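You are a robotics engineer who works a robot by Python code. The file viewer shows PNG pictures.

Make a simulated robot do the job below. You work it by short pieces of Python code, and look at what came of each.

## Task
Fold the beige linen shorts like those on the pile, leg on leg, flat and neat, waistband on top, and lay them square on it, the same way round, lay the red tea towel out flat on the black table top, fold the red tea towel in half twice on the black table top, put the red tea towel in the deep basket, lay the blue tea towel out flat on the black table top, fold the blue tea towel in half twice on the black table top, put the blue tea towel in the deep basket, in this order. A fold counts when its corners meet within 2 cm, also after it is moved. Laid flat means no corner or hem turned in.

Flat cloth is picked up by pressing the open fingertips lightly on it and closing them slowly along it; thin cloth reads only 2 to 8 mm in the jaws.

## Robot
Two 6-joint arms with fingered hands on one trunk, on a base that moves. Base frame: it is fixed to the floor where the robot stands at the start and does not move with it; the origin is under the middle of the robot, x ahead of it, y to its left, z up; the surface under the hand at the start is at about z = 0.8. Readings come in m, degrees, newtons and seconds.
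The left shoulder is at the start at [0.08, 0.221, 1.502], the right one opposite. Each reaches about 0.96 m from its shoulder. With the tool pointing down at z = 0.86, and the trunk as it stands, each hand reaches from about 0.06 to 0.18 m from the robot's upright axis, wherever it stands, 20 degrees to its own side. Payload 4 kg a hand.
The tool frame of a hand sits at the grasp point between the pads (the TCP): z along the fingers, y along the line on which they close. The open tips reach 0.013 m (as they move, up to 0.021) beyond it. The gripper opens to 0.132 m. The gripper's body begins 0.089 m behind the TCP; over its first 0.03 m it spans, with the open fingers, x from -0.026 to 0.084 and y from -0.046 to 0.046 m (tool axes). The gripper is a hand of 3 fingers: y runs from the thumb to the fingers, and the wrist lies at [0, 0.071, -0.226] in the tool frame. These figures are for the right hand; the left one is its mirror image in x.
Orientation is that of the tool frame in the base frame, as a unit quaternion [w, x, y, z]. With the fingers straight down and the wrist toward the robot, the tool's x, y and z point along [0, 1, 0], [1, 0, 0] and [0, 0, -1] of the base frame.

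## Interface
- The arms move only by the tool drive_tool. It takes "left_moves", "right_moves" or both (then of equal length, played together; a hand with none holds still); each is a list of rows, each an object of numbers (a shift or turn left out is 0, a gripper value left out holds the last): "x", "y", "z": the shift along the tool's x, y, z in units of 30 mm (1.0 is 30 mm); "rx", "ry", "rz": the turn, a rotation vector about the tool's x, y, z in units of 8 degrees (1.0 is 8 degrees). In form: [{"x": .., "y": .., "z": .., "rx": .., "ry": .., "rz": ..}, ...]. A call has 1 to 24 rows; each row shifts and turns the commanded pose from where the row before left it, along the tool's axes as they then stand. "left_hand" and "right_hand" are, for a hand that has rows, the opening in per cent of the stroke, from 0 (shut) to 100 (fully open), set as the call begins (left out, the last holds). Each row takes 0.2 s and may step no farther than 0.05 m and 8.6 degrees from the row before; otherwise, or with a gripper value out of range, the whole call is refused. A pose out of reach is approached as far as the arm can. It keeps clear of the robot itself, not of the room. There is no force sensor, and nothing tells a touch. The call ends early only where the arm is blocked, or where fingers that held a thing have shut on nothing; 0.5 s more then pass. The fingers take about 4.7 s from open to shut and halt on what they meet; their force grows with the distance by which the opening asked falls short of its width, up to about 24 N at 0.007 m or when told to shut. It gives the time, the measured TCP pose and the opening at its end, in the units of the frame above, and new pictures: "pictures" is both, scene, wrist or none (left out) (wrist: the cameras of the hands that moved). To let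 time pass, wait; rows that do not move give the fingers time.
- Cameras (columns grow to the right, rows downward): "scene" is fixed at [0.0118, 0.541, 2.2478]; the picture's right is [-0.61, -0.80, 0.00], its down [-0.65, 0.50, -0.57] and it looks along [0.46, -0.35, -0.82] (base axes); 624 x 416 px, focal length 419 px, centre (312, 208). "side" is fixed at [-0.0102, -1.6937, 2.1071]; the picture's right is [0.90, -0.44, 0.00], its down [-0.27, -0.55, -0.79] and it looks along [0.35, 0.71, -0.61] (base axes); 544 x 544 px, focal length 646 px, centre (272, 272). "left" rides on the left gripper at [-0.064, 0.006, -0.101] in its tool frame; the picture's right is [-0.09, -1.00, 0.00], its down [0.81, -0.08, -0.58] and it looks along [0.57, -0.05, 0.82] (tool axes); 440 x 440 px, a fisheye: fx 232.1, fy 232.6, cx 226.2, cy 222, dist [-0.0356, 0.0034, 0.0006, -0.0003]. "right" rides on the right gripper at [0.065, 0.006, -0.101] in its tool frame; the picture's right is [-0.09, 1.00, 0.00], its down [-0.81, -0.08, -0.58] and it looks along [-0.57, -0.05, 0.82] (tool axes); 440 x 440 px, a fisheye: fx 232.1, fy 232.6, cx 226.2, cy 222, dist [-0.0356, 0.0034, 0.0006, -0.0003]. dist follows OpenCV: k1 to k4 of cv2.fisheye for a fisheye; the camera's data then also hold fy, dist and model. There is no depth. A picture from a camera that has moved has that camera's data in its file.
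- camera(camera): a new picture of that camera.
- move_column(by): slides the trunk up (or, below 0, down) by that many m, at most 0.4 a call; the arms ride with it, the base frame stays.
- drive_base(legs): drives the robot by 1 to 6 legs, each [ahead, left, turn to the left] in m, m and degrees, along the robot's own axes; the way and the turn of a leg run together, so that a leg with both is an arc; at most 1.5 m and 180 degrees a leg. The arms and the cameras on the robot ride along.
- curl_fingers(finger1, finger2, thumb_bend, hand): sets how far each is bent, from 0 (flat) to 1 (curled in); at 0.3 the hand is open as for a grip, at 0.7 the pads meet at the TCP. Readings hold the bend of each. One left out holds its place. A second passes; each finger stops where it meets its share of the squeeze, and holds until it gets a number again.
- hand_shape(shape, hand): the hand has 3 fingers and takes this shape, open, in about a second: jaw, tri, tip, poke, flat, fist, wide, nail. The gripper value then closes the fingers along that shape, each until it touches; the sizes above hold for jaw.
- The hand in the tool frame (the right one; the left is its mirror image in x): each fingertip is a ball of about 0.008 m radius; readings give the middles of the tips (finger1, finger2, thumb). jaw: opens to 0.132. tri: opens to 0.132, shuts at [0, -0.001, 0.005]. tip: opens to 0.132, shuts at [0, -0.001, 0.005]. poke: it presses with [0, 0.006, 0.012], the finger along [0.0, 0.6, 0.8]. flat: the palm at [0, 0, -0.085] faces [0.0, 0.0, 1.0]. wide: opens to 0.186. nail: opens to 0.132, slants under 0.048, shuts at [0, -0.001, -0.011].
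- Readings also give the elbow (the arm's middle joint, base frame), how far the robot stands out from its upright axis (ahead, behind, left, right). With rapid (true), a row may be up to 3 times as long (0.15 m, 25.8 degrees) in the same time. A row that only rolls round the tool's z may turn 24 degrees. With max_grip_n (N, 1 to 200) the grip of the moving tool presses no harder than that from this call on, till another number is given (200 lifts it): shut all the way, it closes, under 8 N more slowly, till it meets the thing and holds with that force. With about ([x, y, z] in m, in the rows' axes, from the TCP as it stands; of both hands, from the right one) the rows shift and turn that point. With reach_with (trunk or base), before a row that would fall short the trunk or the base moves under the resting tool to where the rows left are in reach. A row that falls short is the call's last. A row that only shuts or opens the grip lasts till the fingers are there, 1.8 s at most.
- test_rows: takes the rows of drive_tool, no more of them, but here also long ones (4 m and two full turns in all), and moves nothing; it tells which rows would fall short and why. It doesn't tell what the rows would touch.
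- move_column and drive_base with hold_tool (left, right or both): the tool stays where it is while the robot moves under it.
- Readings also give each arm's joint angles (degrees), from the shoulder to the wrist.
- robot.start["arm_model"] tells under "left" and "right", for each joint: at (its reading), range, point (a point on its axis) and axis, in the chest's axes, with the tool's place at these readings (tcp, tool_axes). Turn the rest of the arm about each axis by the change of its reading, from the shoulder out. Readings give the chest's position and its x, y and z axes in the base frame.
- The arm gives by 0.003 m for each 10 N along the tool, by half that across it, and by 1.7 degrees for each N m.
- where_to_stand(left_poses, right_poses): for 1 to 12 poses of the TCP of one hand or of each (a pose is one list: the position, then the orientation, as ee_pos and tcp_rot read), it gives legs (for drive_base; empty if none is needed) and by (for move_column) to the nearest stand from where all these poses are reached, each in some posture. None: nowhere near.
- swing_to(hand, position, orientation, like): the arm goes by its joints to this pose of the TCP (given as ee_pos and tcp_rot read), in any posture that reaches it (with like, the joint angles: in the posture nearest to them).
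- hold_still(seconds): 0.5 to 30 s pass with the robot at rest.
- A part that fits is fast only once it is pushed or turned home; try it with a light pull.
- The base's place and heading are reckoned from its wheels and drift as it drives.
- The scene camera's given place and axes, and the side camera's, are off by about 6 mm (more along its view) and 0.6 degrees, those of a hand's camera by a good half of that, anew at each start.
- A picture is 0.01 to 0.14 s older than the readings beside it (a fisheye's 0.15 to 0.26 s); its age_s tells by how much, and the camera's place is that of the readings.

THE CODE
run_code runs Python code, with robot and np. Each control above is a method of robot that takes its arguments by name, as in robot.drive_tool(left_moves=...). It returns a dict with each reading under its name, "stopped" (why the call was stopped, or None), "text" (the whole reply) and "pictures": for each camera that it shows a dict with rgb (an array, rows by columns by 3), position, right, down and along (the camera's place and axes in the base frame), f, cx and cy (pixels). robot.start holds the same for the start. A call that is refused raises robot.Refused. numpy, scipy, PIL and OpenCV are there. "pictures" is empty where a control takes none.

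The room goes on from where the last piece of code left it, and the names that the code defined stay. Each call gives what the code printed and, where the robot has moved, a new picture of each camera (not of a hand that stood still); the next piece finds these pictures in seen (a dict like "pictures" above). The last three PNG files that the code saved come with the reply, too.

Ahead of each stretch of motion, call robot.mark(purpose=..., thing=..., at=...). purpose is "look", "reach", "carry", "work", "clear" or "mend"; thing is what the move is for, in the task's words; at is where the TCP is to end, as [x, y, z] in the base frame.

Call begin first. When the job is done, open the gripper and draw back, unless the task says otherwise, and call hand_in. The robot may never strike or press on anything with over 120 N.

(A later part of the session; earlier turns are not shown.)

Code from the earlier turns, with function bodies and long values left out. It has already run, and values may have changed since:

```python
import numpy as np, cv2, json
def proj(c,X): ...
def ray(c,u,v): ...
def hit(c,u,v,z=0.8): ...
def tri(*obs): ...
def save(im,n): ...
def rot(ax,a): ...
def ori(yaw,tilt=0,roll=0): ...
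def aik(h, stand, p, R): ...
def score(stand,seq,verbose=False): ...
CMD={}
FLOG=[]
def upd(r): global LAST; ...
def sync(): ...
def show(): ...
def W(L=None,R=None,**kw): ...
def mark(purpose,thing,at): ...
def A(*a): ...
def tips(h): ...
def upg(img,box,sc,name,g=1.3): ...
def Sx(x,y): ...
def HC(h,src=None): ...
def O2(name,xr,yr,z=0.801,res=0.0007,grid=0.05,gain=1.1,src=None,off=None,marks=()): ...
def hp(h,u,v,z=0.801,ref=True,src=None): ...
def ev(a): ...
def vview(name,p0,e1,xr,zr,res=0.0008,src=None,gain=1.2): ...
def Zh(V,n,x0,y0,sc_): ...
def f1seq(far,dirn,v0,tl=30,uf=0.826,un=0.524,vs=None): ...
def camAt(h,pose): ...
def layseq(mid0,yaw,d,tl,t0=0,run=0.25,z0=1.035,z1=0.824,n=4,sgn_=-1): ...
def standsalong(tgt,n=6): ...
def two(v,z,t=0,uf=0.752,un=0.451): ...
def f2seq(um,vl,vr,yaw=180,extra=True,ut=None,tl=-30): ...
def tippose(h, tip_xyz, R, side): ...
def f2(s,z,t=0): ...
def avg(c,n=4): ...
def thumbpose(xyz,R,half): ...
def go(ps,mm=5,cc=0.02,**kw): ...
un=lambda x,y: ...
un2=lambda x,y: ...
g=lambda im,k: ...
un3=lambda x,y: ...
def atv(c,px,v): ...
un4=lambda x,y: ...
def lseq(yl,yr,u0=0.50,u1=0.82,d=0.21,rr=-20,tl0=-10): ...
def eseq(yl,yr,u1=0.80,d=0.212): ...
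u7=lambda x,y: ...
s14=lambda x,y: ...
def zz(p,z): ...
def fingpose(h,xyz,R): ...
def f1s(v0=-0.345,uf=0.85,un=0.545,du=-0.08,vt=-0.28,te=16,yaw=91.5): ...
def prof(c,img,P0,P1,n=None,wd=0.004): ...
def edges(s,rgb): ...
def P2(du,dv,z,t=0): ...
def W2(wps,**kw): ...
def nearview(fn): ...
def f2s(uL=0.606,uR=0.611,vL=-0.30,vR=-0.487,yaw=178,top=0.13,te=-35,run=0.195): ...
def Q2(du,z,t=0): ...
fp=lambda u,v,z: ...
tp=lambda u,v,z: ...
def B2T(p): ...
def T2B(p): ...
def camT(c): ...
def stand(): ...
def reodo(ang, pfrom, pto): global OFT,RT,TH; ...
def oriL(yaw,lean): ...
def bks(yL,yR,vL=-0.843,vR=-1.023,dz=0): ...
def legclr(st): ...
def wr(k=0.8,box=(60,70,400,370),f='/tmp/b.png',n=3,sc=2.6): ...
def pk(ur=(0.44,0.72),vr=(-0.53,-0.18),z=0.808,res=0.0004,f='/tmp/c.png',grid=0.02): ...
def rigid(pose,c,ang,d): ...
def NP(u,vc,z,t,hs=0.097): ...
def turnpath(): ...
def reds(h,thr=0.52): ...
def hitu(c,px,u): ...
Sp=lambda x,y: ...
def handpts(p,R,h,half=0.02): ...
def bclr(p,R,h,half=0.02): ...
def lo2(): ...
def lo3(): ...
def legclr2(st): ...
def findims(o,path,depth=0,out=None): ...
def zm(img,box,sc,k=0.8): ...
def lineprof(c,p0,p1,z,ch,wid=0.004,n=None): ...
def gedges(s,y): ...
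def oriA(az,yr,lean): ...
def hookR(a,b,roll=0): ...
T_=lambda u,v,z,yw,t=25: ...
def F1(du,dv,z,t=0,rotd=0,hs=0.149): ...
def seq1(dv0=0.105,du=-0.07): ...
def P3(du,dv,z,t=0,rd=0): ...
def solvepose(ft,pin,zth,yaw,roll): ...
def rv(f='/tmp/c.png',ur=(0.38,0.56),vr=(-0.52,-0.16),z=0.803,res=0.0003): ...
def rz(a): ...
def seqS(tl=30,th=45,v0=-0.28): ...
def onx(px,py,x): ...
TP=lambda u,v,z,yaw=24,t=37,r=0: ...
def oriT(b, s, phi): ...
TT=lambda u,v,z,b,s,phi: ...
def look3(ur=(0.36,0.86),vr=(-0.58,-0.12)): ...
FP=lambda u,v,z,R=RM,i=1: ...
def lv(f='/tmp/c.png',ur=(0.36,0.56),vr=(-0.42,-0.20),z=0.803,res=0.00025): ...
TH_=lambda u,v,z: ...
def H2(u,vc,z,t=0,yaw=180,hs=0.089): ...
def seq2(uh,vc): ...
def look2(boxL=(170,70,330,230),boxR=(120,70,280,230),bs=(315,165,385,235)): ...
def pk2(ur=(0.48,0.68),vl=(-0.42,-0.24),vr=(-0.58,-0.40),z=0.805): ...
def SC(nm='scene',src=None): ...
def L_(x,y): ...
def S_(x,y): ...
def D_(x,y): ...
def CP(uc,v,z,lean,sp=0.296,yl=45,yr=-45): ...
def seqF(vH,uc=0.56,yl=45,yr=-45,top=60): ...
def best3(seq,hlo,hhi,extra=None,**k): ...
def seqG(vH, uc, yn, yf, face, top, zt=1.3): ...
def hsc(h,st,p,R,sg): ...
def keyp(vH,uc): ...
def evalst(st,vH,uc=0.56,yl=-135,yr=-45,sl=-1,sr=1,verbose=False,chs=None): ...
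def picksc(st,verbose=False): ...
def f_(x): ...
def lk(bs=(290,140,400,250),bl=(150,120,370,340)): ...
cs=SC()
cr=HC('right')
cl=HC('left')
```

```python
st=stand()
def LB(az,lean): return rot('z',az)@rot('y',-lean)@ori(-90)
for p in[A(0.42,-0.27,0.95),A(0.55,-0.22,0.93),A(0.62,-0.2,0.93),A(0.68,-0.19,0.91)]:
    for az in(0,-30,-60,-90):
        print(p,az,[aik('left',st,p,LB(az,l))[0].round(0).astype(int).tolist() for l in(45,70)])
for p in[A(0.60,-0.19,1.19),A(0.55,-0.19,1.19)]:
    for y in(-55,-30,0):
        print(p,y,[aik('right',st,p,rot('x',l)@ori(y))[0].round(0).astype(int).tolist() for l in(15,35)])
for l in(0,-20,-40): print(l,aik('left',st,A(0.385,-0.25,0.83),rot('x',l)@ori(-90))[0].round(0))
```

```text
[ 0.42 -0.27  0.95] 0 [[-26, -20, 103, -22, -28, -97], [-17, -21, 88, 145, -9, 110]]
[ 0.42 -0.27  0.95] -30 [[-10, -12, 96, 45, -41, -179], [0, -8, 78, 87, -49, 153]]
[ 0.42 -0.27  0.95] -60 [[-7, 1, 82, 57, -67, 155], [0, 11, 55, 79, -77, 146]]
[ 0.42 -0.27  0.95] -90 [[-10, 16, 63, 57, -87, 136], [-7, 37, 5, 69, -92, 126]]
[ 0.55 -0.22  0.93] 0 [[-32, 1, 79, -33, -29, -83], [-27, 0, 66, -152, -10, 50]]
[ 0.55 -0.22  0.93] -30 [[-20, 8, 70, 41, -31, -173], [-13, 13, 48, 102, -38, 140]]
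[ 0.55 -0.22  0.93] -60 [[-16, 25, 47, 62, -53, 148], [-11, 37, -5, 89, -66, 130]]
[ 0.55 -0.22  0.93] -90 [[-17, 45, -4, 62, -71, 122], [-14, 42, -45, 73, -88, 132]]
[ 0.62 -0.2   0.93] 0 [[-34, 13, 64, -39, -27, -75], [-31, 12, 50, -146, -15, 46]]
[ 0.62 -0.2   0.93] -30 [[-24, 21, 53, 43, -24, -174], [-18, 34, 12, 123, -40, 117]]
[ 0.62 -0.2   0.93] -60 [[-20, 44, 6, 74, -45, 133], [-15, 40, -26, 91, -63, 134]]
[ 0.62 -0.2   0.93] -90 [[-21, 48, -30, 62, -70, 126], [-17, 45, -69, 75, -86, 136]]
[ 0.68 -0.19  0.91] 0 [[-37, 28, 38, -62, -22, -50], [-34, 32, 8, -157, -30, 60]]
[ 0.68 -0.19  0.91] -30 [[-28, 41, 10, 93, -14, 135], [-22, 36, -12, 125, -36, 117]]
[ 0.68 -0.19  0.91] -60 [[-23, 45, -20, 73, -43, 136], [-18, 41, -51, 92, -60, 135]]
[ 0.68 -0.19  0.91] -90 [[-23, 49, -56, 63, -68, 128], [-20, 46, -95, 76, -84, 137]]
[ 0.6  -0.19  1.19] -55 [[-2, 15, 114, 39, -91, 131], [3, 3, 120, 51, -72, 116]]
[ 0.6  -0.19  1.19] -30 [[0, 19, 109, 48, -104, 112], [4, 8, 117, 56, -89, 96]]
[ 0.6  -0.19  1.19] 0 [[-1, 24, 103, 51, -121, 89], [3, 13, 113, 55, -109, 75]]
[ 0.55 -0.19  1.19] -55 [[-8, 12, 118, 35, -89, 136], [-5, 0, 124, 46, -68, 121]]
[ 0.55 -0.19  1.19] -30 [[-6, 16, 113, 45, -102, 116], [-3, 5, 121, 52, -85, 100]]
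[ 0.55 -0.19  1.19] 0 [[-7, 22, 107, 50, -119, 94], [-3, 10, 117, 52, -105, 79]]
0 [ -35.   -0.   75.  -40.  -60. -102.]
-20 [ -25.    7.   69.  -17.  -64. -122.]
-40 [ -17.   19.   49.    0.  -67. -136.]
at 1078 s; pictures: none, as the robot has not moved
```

```python
ps=W(L=[(A(0.43,-0.33,0.965),LB(-8,20)),(A(0.39,-0.32,0.95),LB(5,40))],R=[(A(0.64,-0.20,1.17),rot('x',20)@ori(-45)),(A(0.565,-0.20,1.17),rot('x',25)@ori(-35))],v=0.025)
go(ps)
show()
lk((300,150,410,260),(130,100,350,320))
seen['right']=avg('right',4)
save(zm(seen['right']['rgb'],(120,80,340,300),4,0.7),'/tmp/b.png')
```

```text
rows 10 margin (19.0, 'right', 0, [11.0, 18.0, 107.0, 45.0, -96.0, 120.0]) clear (0.115, 0) jump 9 minj4 99
t 1081.0 stand [0.228, -0.662, 63.5, 1.556]
left [0.3896, -0.3196, 0.9499] (-84.7, 0.2, 39.9) cmd-meas [0.4, -0.4, 0.1] w 0.0374 bend [0.59, 0.59, 0.58] q [-38.1, -25.5, 0.0, 108.8, -40.7, -41.6, -74.4]
right [0.5642, -0.2007, 1.1691] (-37.5, -16.1, 19.7) cmd-meas [0.8, 0.7, 0.9] w 0.0011 bend [0.75, 0.74, 0.7] q [-1.8, 8.1, 0.0, 117.2, 49.2, -90.1, 108.6]
at 1083 s; pictures: scene, right, left, side, a.png, b.png
```

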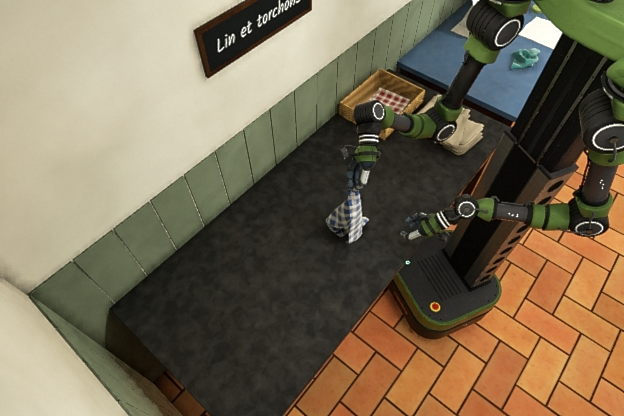

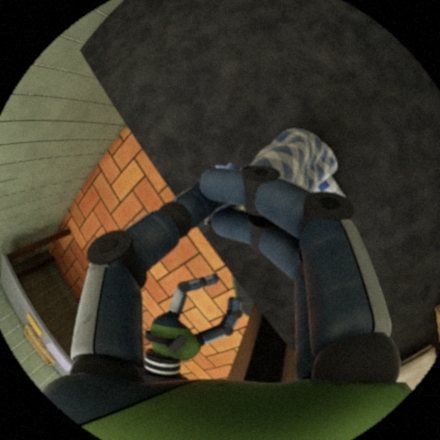

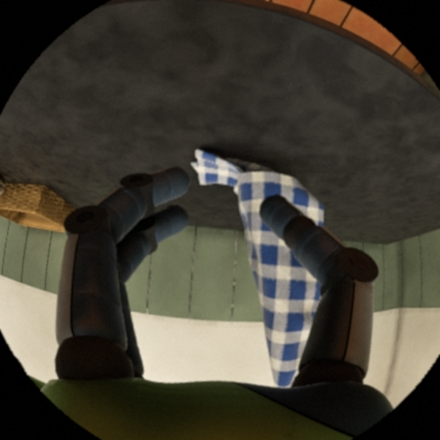

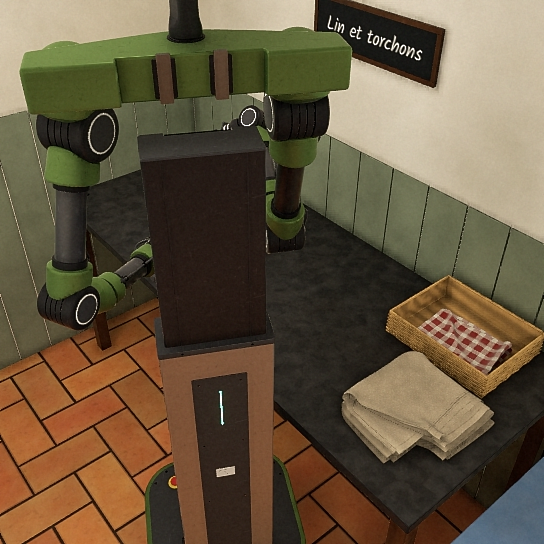

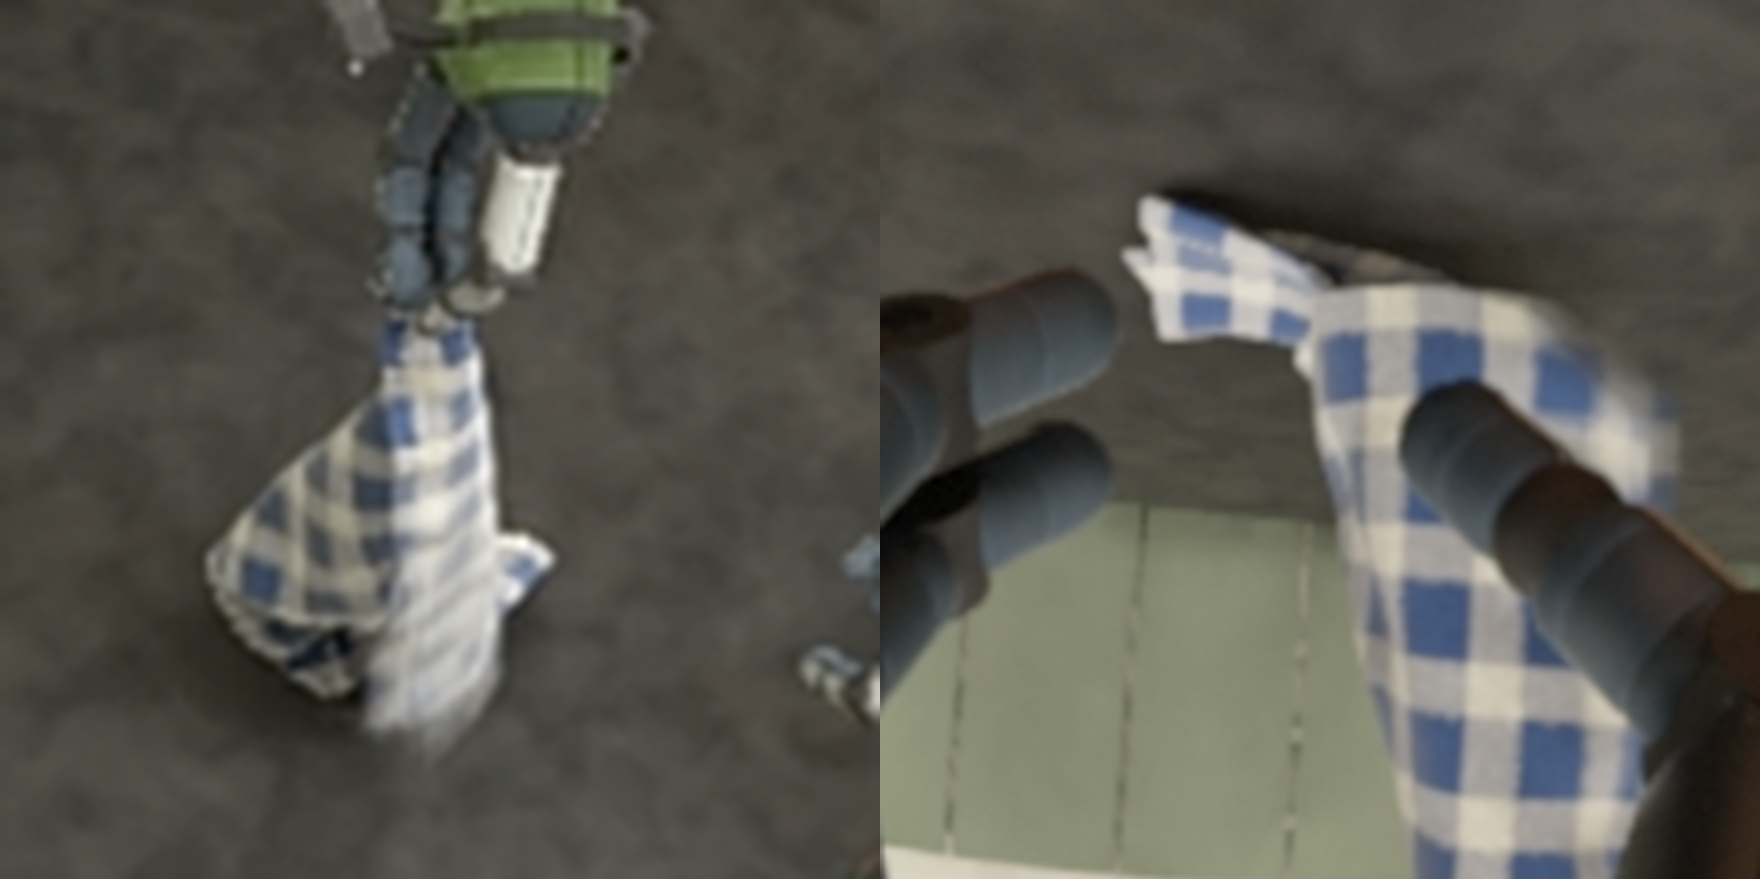

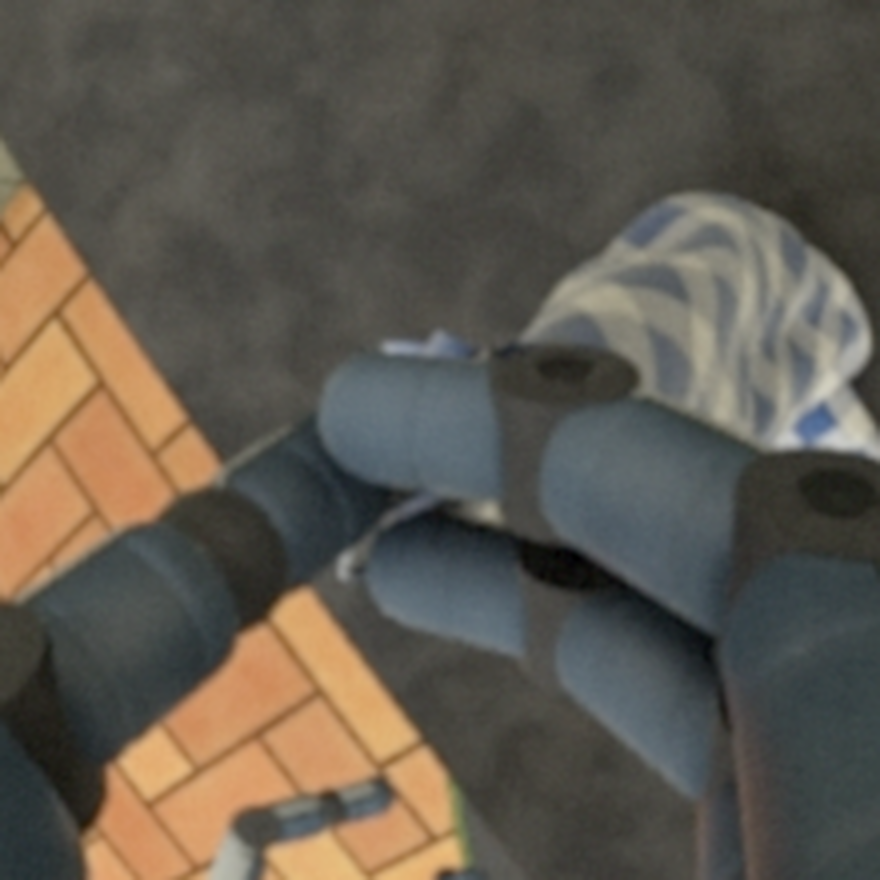

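```python
lk((300,150,410,260),(130,100,350,320))
```

```text
at 1084 s; pictures: a.png
```

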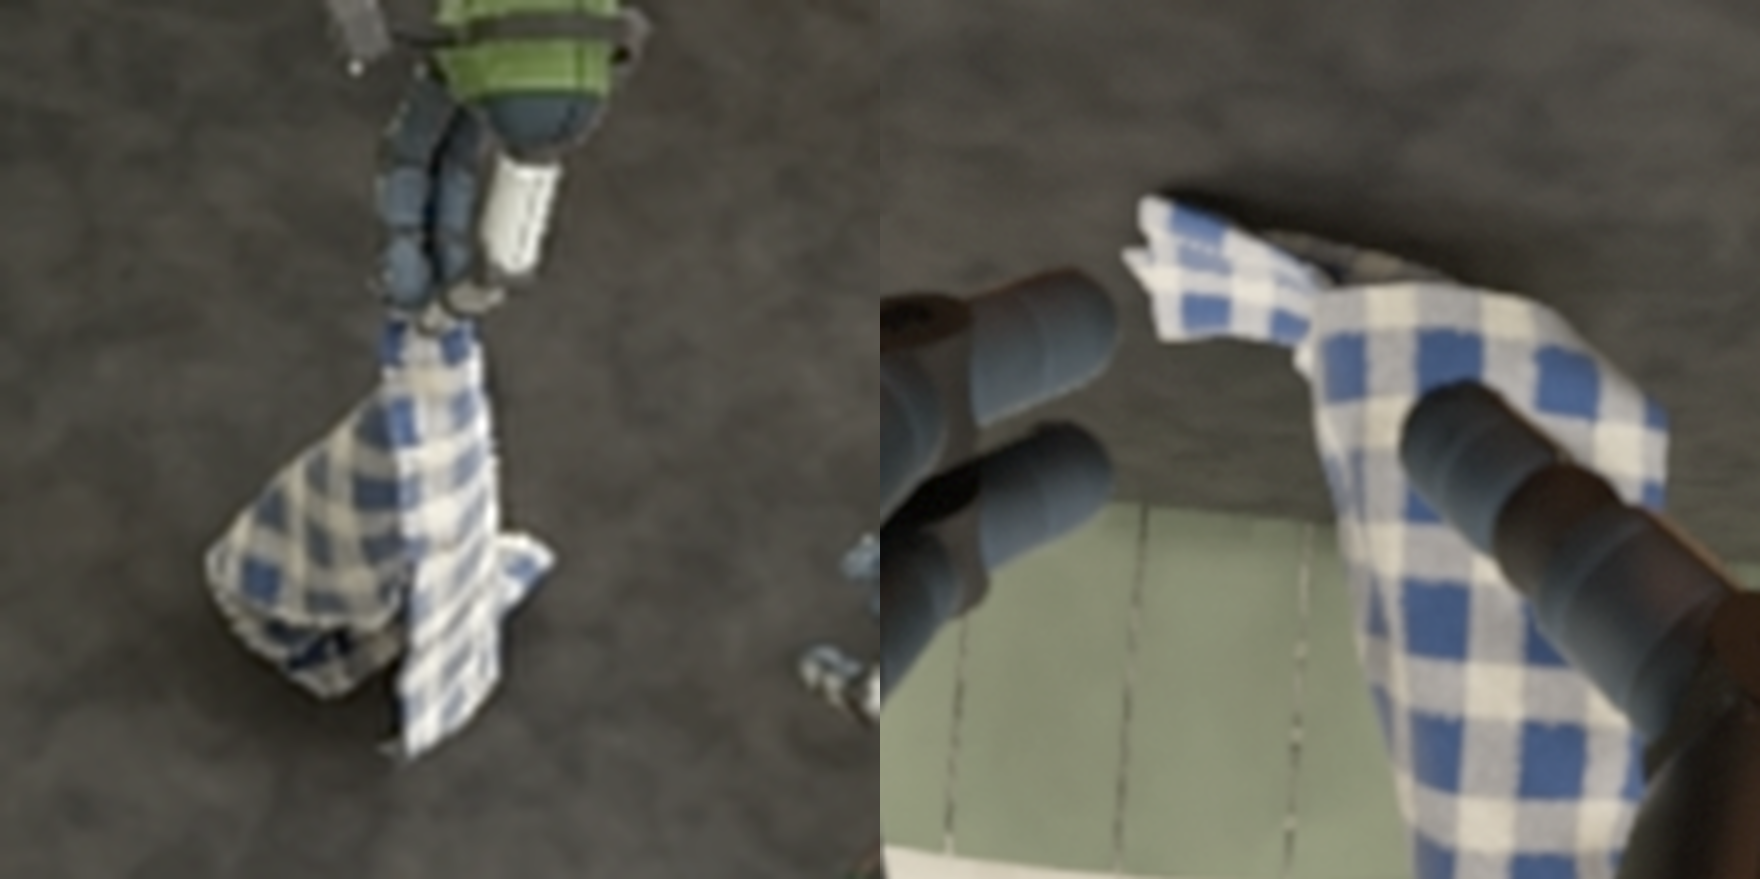

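```python
cs=SC(); cl=HC('left')
def L_(x,y): return (cl,130+(x-880)/4-.5,100+y/4-.5)
def S_(x,y): return (cs,300+x/8-.5,150+y/8-.5)
print('bend at hem',tri(L_(1668,420),S_(408,755)))
print('side edge a',tri(L_(1500,290),S_(465,718)))
print('side edge b',tri(L_(1320,295),S_(497,672)))
print('tail',tri(L_(1145,198),S_(553,560)))
seen['scene']=avg('scene',12); seen['left']=avg('left',10)
save(np.hstack([zm(seen['scene']['rgb'],(335,222,370,257),25,0.55),zm(seen['left']['rgb'],(225,145,350,270),7,0.6)]),'/tmp/a.png')
```

```text
bend at hem (array([ 0.52471182, -0.16765694,  0.88441772]), [0.0024, 0.0024])
side edge a (array([ 0.52957987, -0.22467692,  0.84354382]), [0.0002, 0.0002])
side edge b (array([ 0.54207528, -0.27194365,  0.83908399]), [0.0131, 0.0131])
tail (array([ 0.55962296, -0.34500207,  0.81065215]), [0.0019, 0.0019])
at 1084 s; pictures: a.png
```

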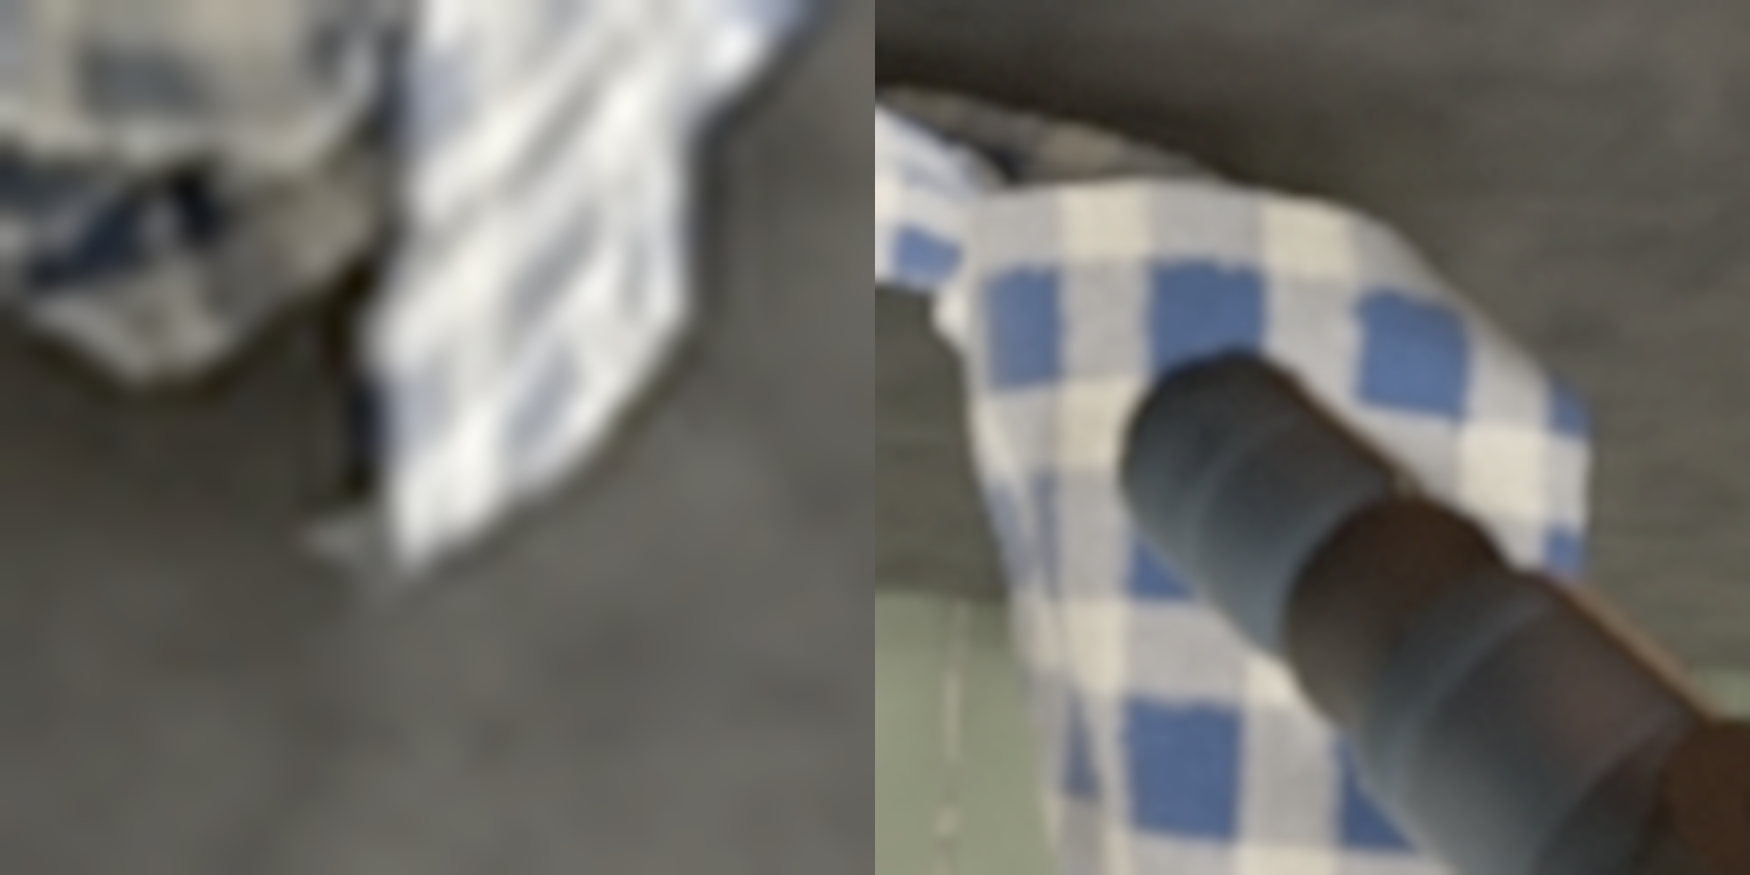

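```python
a_=A(0.5247,-0.1677,0.8844); b_=A(0.5296,-0.222,0.846)
d_=ray(cs,346.7,243.1)
for z in np.arange(0.84,0.92,0.01):
    X=hit(cs,346.7,243.1,z); print(X.round(3),round(np.linalg.norm(X-a_),3),round(np.linalg.norm(X-b_),3))
print(proj(cs,a_),proj(cs,b_))
```

```text
[ 0.553 -0.186  0.84 ] 0.056 0.044
[ 0.55  -0.181  0.85 ] 0.044 0.046
[ 0.547 -0.176  0.86 ] 0.034 0.052
[ 0.544 -0.17   0.87 ] 0.024 0.059
[ 0.541 -0.165  0.88 ] 0.017 0.067
[ 0.538 -0.16   0.89 ] 0.016 0.076
[ 0.535 -0.155  0.9  ] 0.022 0.086
[ 0.532 -0.15   0.91 ] 0.032 0.096
[ 0.529 -0.145  0.92 ] 0.042 0.107
[350.57180824 244.50427927] [357.27104524 239.43427284]
at 1084 s; pictures: none, as the robot has not moved
```

```python
mark('mend','blue tea towel: land the near corner flat',A(0.745,-0.25,0.96))
go(W(R=[(A(0.53,-0.22,1.155),rot('x',25)@ori(-38)),(A(0.50,-0.235,1.142),rot('x',25)@ori(-40))],v=0.015))
lk((310,160,420,270),(130,100,350,320))
cs=SC(); cl=HC('left'); show()
```

```text
rows 7 margin (22.1, 'right', 6, [-10.0, -3.0, 125.0, 43.0, -80.0, 115.0]) clear (0.147, 6) jump 2 minj4 118
t 1085.5 stand [0.228, -0.662, 63.5, 1.556]
left [0.3895, -0.3195, 0.9501] (-84.9, 0.1, 39.9) cmd-meas [0.5, -0.5, -0.1] w 0.0374 bend [0.59, 0.59, 0.58] q [-38.0, -25.4, 0.0, 108.8, -40.6, -41.6, -74.5]
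right [0.4995, -0.236, 1.1408] (-42.4, -17.5, 18.1) cmd-meas [0.5, 1.0, 1.2] w 0.0011 bend [0.75, 0.74, 0.7] q [-9.7, -2.7, 0.0, 124.4, 43.3, -80.1, 114.4]
at 1086 s; pictures: scene, right, side, a.png
```

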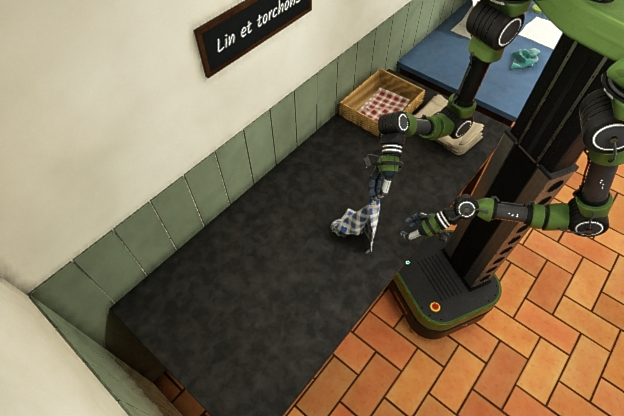

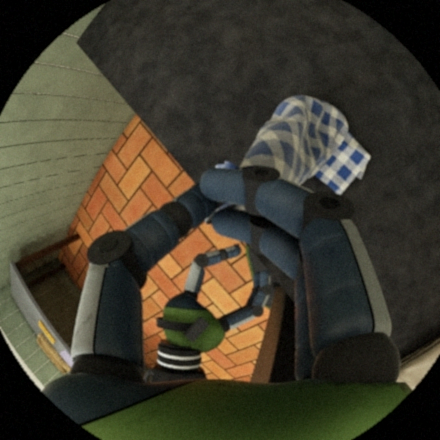

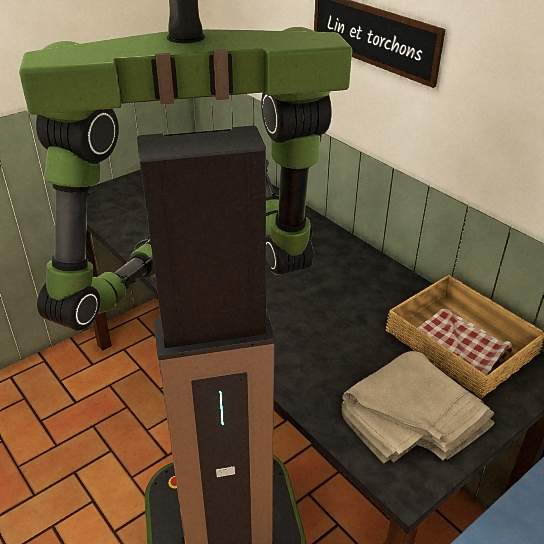

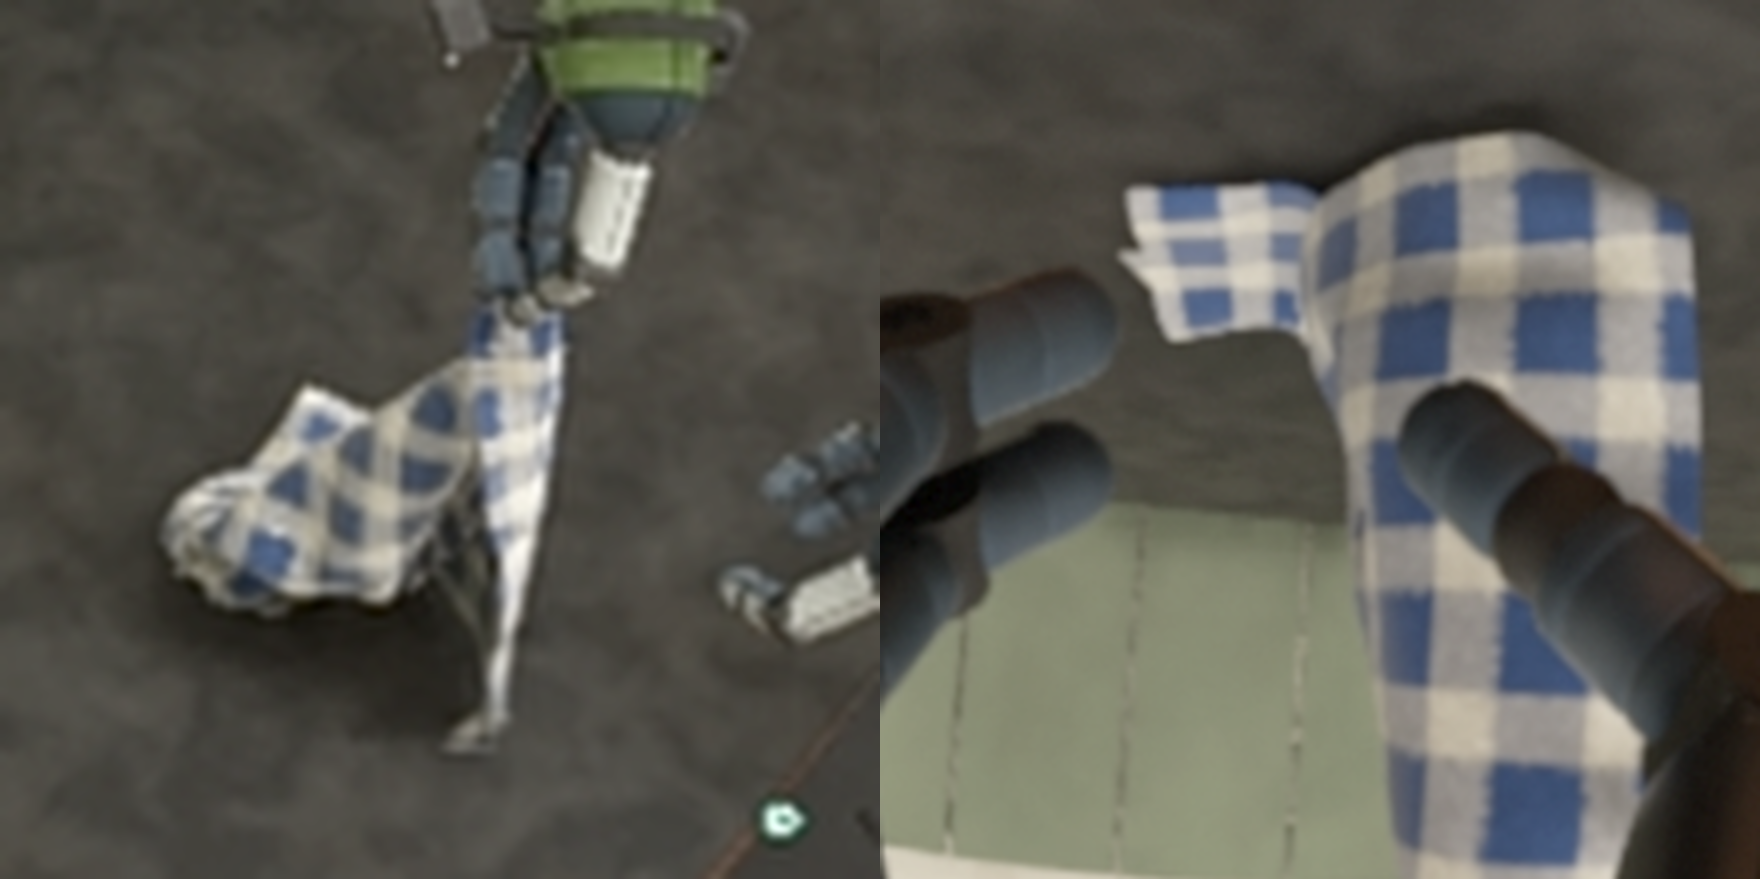

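```python
go(W(R=[(A(0.565,-0.218,1.122),rot('x',22)@ori(-42)),(A(0.635,-0.205,1.09),rot('x',16)@ori(-45)),(A(0.70,-0.205,1.035),rot('x',10)@ori(-48)),(A(0.745,-0.215,0.965),rot('x',4)@ori(-50))],v=0.04))
show()
lk((290,160,400,270),(130,100,350,320))
```

```text
rows 10 margin (24.3, 'right', 0, [-8.0, -2.0, 123.0, 44.0, -81.0, 114.0]) clear (0.162, 0) jump 8 minj4 68
t 1088.5 stand [0.228, -0.662, 63.5, 1.556]
left [0.3897, -0.3198, 0.9502] (-84.9, 0.1, 39.9) cmd-meas [0.3, -0.2, -0.2] w 0.0374 bend [0.59, 0.59, 0.58] q [-38.2, -25.6, 0.0, 108.9, -40.8, -41.6, -74.3]
right [0.7448, -0.2155, 0.9649] (-49.9, -3.4, 2.7) cmd-meas [0.2, 0.5, 0.1] w 0.0011 bend [0.75, 0.74, 0.7] q [12.9, 22.7, 0.0, 67.4, 42.6, -81.0, 95.8]
at 1089 s; pictures: scene, right, side, a.png
```

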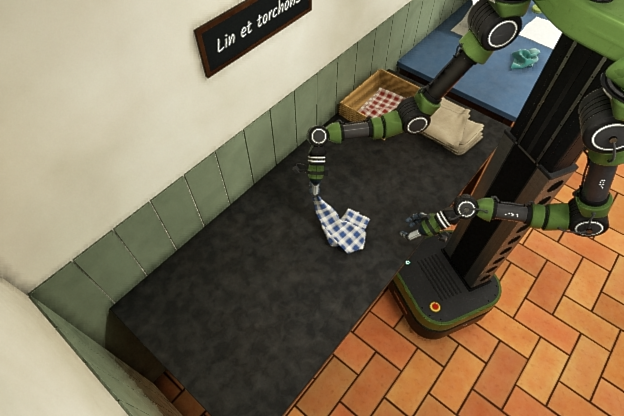

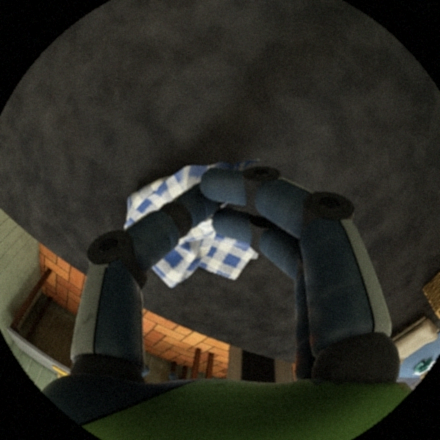

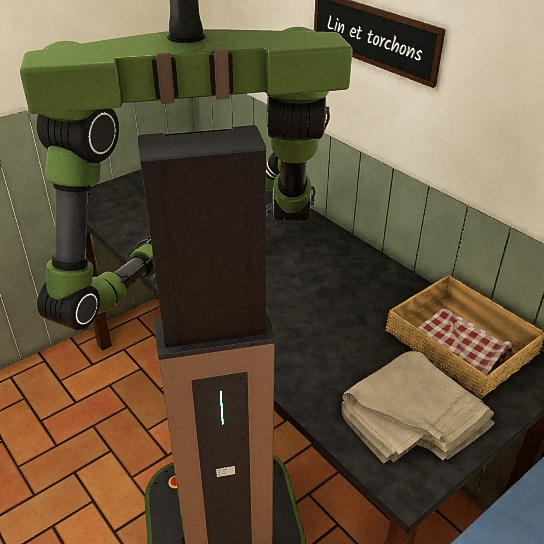

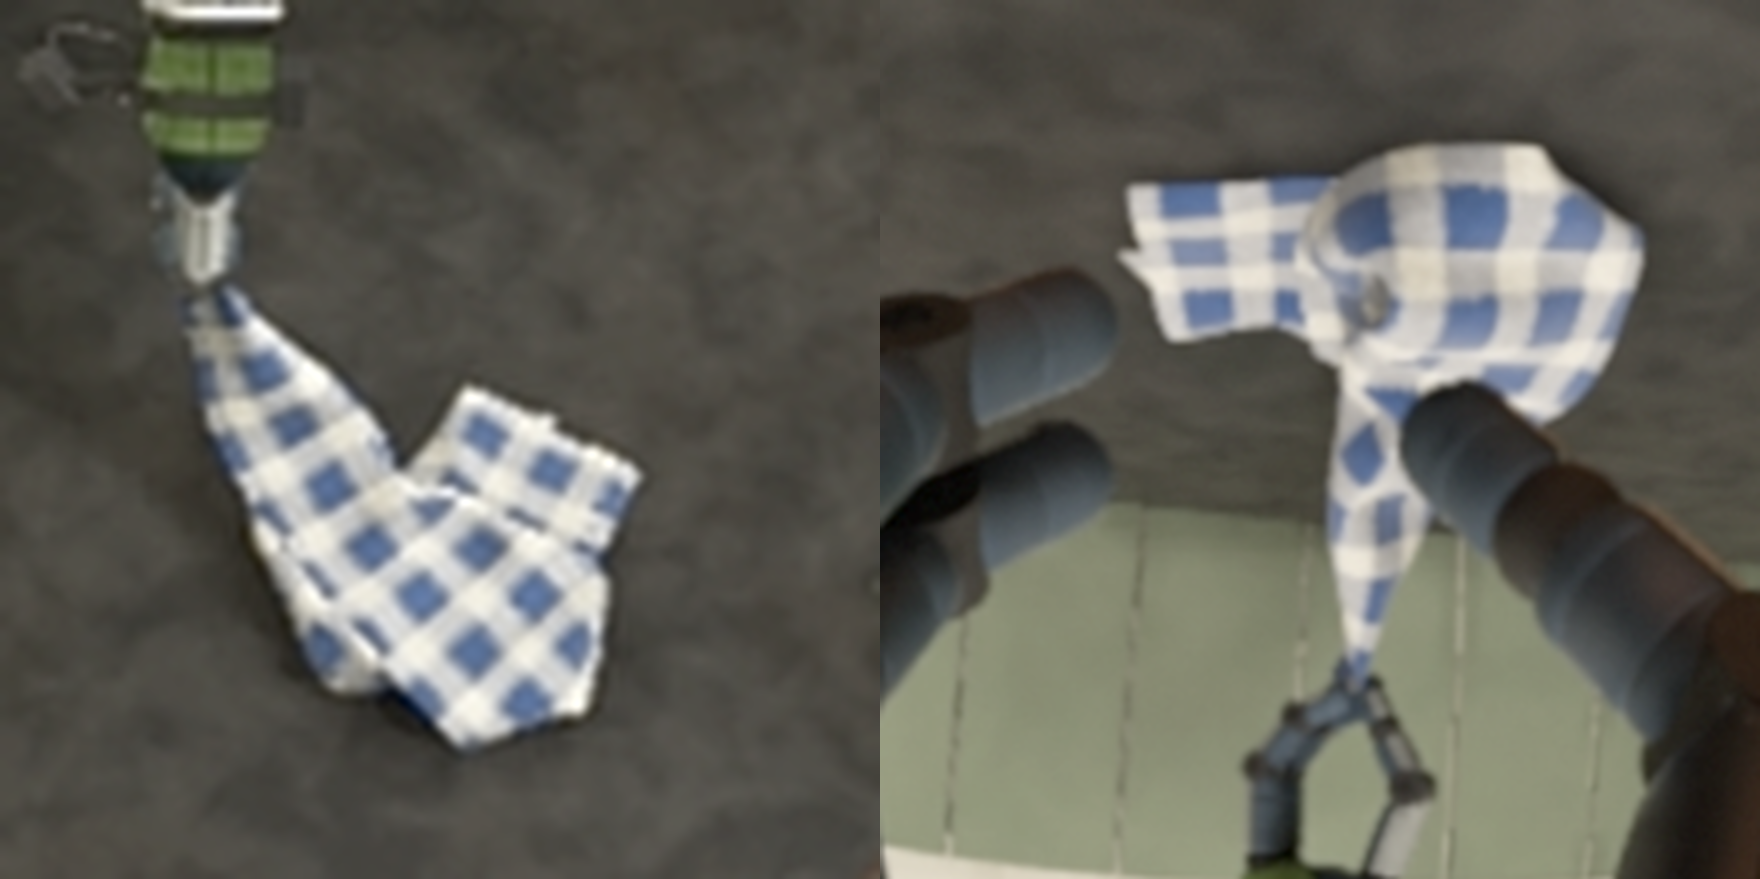

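```python
cs=SC(); cl=HC('left')
def S_(x,y): return (cs,290+x/8-.5,160+y/8-.5)
print('hem end',tri(L_(1642,235),S_(465,750)))
print('side end',tri(L_(1545,147),S_(588,712)))
print('blue1',tri(L_(1578,222),S_(525,700)))
print('hem blue2',tri(L_(1612,315),S_(420,697)))
print('hem blue3',tri(L_(1578,385),S_(370,632)))
print('side2',tri(L_(1400,150),S_(605,630)))
seen['scene']=avg('scene',12); seen['left']=avg('left',10); seen['right']=avg('right',8)
save(np.hstack([zm(seen['scene']['rgb'],(328,222,373,262),22,0.55),zm(seen['left']['rgb'],(225,120,335,230),8,0.6)]),'/tmp/a.png')
```

```text
hem end (array([ 0.53024601, -0.16591133,  0.80956445]), [0.0015, 0.0015])
side end (array([ 0.49681762, -0.22176114,  0.80800579]), [0.0022, 0.0022])
blue1 (array([ 0.52050559, -0.20056019,  0.81916273]), [0.0034, 0.0034])
hem blue2 (array([ 0.55918171, -0.1654383 ,  0.82949626]), [0.0014, 0.0014])
hem blue3 (array([ 0.59244997, -0.1671038 ,  0.84800579]), [0.0039, 0.0039])
side2 (array([ 0.51804247, -0.26514148,  0.80586437]), [0.0031, 0.0031])
at 1089 s; pictures: a.png
```

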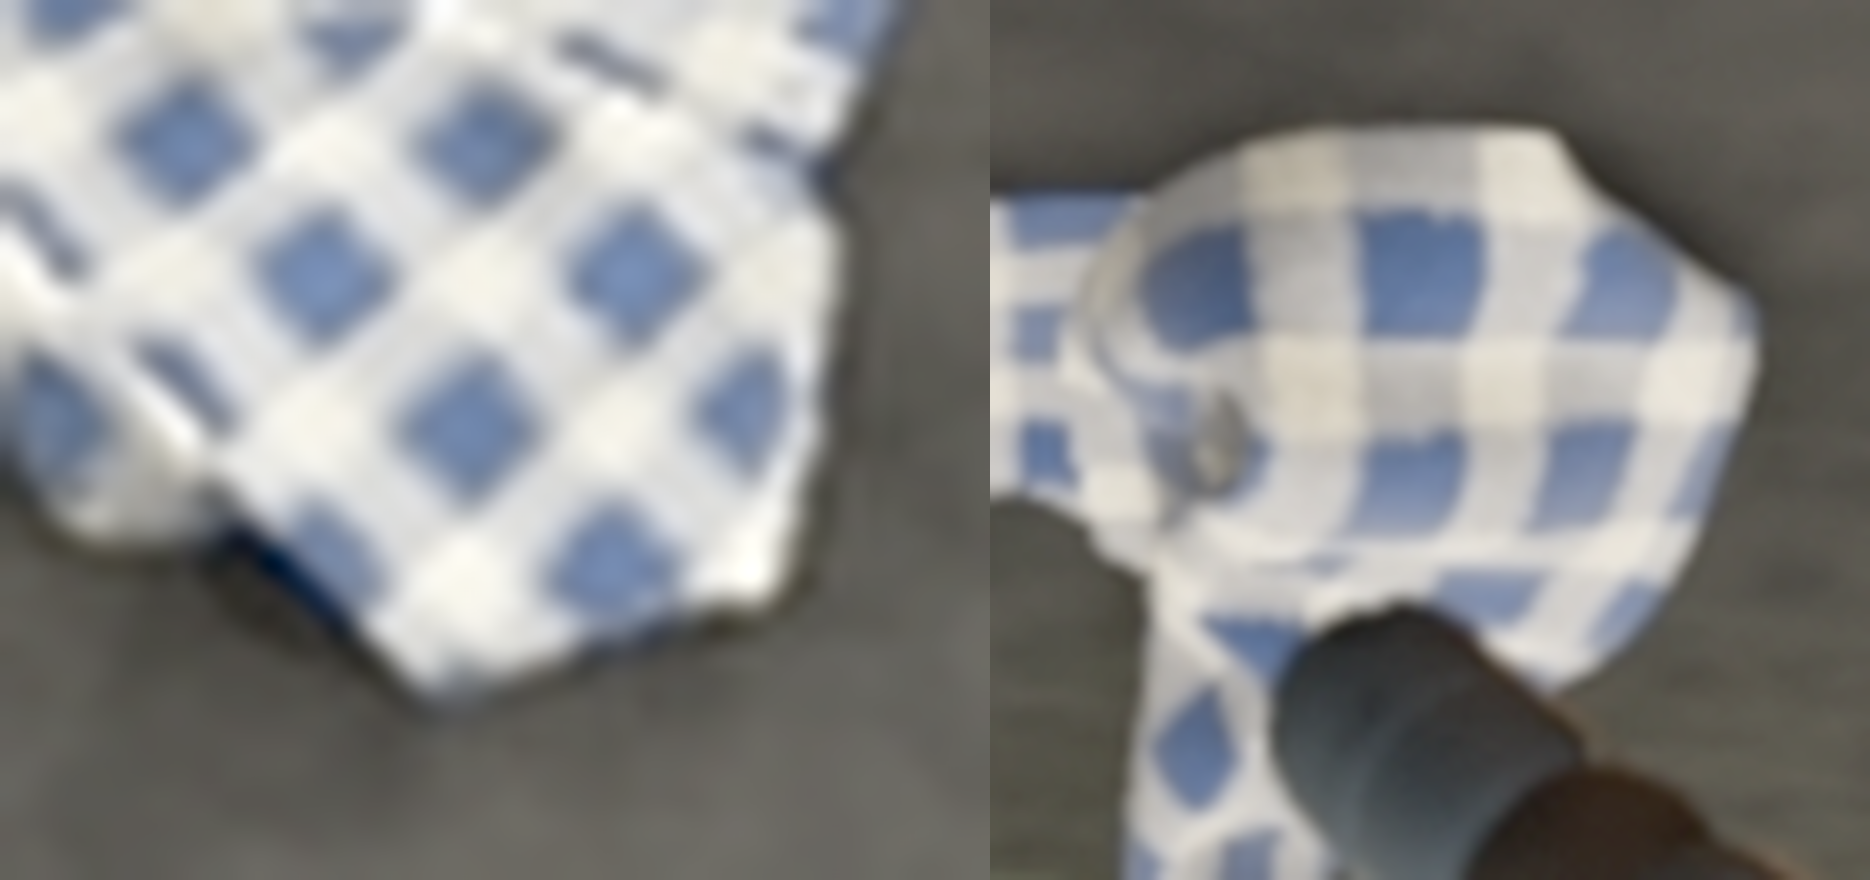

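```python
def TL(u,v,z,yaw=-125,t=27,half=0.009): return thumbpose((u,v,z),ori(yaw,t),half)
for ch in(1.46,1.43,1.40):
    s4=(*stand()[:3],ch)
    seq=[(p,CMD['right']) for p in(TL(0.55,-0.16,0.90),TL(0.590,-0.150,0.812),TL(0.560,-0.203,0.809),TL(0.485,-0.158,0.811),(A(0.523,-0.191,0.815),ori(-130)))]
    print(ch,score(s4,seq,True))
```

```text
{'left': [-28.0, 42.0, 43.0, -4.0, -73.0, -160.0], 'right': [13.0, 22.0, 83.0, 41.0, -92.0, 107.0]} clr 0.087
{'left': [-29.0, 51.0, -11.0, -6.0, -53.0, -156.0], 'right': [13.0, 22.0, 83.0, 41.0, -92.0, 107.0]} clr 0.060
{'left': [-32.0, 49.0, 10.0, -6.0, -51.0, -153.0], 'right': [13.0, 22.0, 83.0, 41.0, -92.0, 107.0]} clr 0.065
{'left': [-24.0, 34.0, 41.0, -4.0, -63.0, -163.0], 'right': [13.0, 22.0, 83.0, 41.0, -92.0, 107.0]} clr 0.147
{'left': [-33.0, 16.0, 68.0, -17.0, -47.0, -154.0], 'right': [13.0, 22.0, 83.0, 41.0, -92.0, 107.0]} clr 0.136
1.46 -43.35148010967607
{'left': [-28.0, 40.0, 50.0, -4.0, -79.0, -160.0], 'right': [13.0, 23.0, 87.0, 42.0, -96.0, 110.0]} clr 0.087
{'left': [-29.0, 53.0, -4.0, -5.0, -55.0, -156.0], 'right': [13.0, 23.0, 87.0, 42.0, -96.0, 110.0]} clr 0.060
{'left': [-32.0, 43.0, 31.0, -6.0, -62.0, -154.0], 'right': [13.0, 23.0, 87.0, 42.0, -96.0, 110.0]} clr 0.065
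{'left': [-24.0, 32.0, 50.0, -4.0, -70.0, -164.0], 'right': [13.0, 23.0, 87.0, 42.0, -96.0, 110.0]} clr 0.147
{'left': [-33.0, 15.0, 75.0, -15.0, -53.0, -156.0], 'right': [13.0, 23.0, 87.0, 42.0, -96.0, 110.0]} clr 0.136
1.43 -35.66033231244972
{'left': [-28.0, 40.0, 56.0, -4.0, -84.0, -160.0], 'right': [13.0, 25.0, 90.0, 42.0, -99.0, 113.0]} clr 0.087
{'left': [-29.0, 55.0, 4.0, -5.0, -57.0, -157.0], 'right': [13.0, 25.0, 90.0, 42.0, -99.0, 113.0]} clr 0.060
{'left': [-32.0, 39.0, 42.0, -5.0, -70.0, -155.0], 'right': [13.0, 25.0, 90.0, 42.0, -99.0, 113.0]} clr 0.065
{'left': [-24.0, 31.0, 58.0, -3.0, -76.0, -164.0], 'right': [13.0, 25.0, 90.0, 42.0, -99.0, 113.0]} clr 0.147
{'left': [-33.0, 15.0, 80.0, -14.0, -58.0, -157.0], 'right': [13.0, 25.0, 90.0, 42.0, -99.0, 113.0]} clr 0.136
1.4 -28.416567088150018
at 1089 s; pictures: none, as the robot has not moved
```

```python
for ch in(1.36,1.33,1.30):
    s4=(*stand()[:3],ch)
    seq=[(p,CMD['right']) for p in((CMD['left']),TL(0.52,-0.17,0.90,-115,15),TL(0.578,-0.150,0.812,-118,24),TL(0.560,-0.203,0.809,-118,24),TL(0.485,-0.158,0.811,-118,24),(A(0.523,-0.191,0.815),ori(-130)))]
    print(ch,score(s4,seq,True))
print([ (w,b,np.round(t,3).tolist()) for h,w,b,t in FLOG if h=='left' and min(b)<0.3][:3])
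```

```text
{'left': [-38.0, -24.0, 141.0, -27.0, -70.0, -97.0], 'right': [13.0, 27.0, 93.0, 43.0, -103.0, 117.0]} clr 0.200
{'left': [-29.0, 28.0, 84.0, -12.0, -91.0, -152.0], 'right': [13.0, 27.0, 93.0, 43.0, -103.0, 117.0]} clr 0.125
{'left': [-29.0, 46.0, 38.0, -8.0, -70.0, -151.0], 'right': [13.0, 27.0, 93.0, 43.0, -103.0, 117.0]} clr 0.072
{'left': [-32.0, 34.0, 58.0, -8.0, -79.0, -149.0], 'right': [13.0, 27.0, 93.0, 43.0, -103.0, 117.0]} clr 0.071
{'left': [-24.0, 28.0, 69.0, -6.0, -83.0, -157.0], 'right': [13.0, 27.0, 93.0, 43.0, -103.0, 117.0]} clr 0.153
{'left': [-33.0, 15.0, 86.0, -13.0, -64.0, -159.0], 'right': [13.0, 27.0, 93.0, 43.0, -103.0, 117.0]} clr 0.136
1.36 5.976295933991246
{'left': [-38.0, -22.0, 145.0, -26.0, -75.0, -100.0], 'right': [13.0, 29.0, 95.0, 43.0, -106.0, 120.0]} clr 0.193
{'left': [-29.0, 29.0, 87.0, -12.0, -95.0, -153.0], 'right': [13.0, 29.0, 95.0, 43.0, -106.0, 120.0]} clr 0.125
{'left': [-29.0, 44.0, 46.0, -7.0, -76.0, -152.0], 'right': [13.0, 29.0, 95.0, 43.0, -106.0, 120.0]} clr 0.072
{'left': [-32.0, 34.0, 63.0, -8.0, -84.0, -149.0], 'right': [13.0, 29.0, 95.0, 43.0, -106.0, 120.0]} clr 0.071
{'left': [-24.0, 28.0, 74.0, -6.0, -87.0, -158.0], 'right': [13.0, 29.0, 95.0, 43.0, -106.0, 120.0]} clr 0.153
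{'left': [-33.0, 16.0, 91.0, -13.0, -69.0, -160.0], 'right': [13.0, 29.0, 95.0, 43.0, -106.0, 120.0]} clr 0.136
1.33 2.157137416732297
{'left': [-38.0, -19.0, 148.0, -26.0, -81.0, -103.0], 'right': [13.0, 31.0, 97.0, 44.0, -109.0, 123.0]} clr 0.188
{'left': [-29.0, 31.0, 90.0, -12.0, -99.0, -154.0], 'right': [13.0, 31.0, 97.0, 44.0, -109.0, 123.0]} clr 0.125
{'left': [-29.0, 44.0, 52.0, -7.0, -81.0, -152.0], 'right': [13.0, 31.0, 97.0, 44.0, -109.0, 123.0]} clr 0.072
{'left': [-32.0, 35.0, 67.0, -8.0, -88.0, -150.0], 'right': [13.0, 31.0, 97.0, 44.0, -109.0, 123.0]} clr 0.071
{'left': [-24.0, 29.0, 78.0, -6.0, -92.0, -158.0], 'right': [13.0, 31.0, 97.0, 44.0, -109.0, 123.0]} clr 0.153
{'left': [-33.0, 17.0, 94.0, -13.0, -73.0, -161.0], 'right': [13.0, 31.0, 97.0, 44.0, -109.0, 123.0]} clr 0.136
1.3 -1.4043680501775668
[]
at 1089 s; pictures: none, as the robot has not moved
```

```python
mark('mend','blue tea towel: turn out the tucked corner',TL(0.485,-0.158,0.811,-118,24)[0])
upd(robot.curl_fingers(hand='left',finger1=0.3,finger2=0.3,thumb_bend=0.7))
upd(robot.move_column(by=-0.196,hold_tool='both')); sync()
go(W(L=[TL(0.50,-0.19,0.915,-108,5),TL(0.565,-0.135,0.86,-118,22),TL(0.578,-0.138,0.822,-118,24)],v=0.035))
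show(); print(tips('left').round(4))
lk((290,170,400,280),(110,100,350,340))
```

```text
rows 13 margin (8.0, 'left', 0, [-37.0, -20.0, 139.0, -25.0, -73.0, -102.0]) clear (0.076, 12) jump 15 minj4 36
t 1097.1 stand [0.228, -0.662, 63.5, 1.362]
left [0.5749, -0.1441, 0.8272] (-118.0, 24.0, -0.0) cmd-meas [0.0, 0.3, 2.1] w 0.0691 bend [0.3, 0.29, 0.7] q [-28.1, 48.2, 0.0, 35.4, -7.7, -69.2, -151.6]
right [0.7454, -0.2156, 0.9645] (-49.8, -3.4, 2.7) cmd-meas [-0.6, 0.7, 1.0] w 0.0011 bend [0.75, 0.74, 0.7] q [12.9, 27.4, 0.0, 93.2, 43.4, -103.5, 116.4]
[[ 0.5317 -0.1994  0.8527]
 [ 0.5521 -0.2128  0.8523]
 [ 0.5778 -0.1386  0.8204]]
at 1097 s; pictures: scene, left, side, a.png
```

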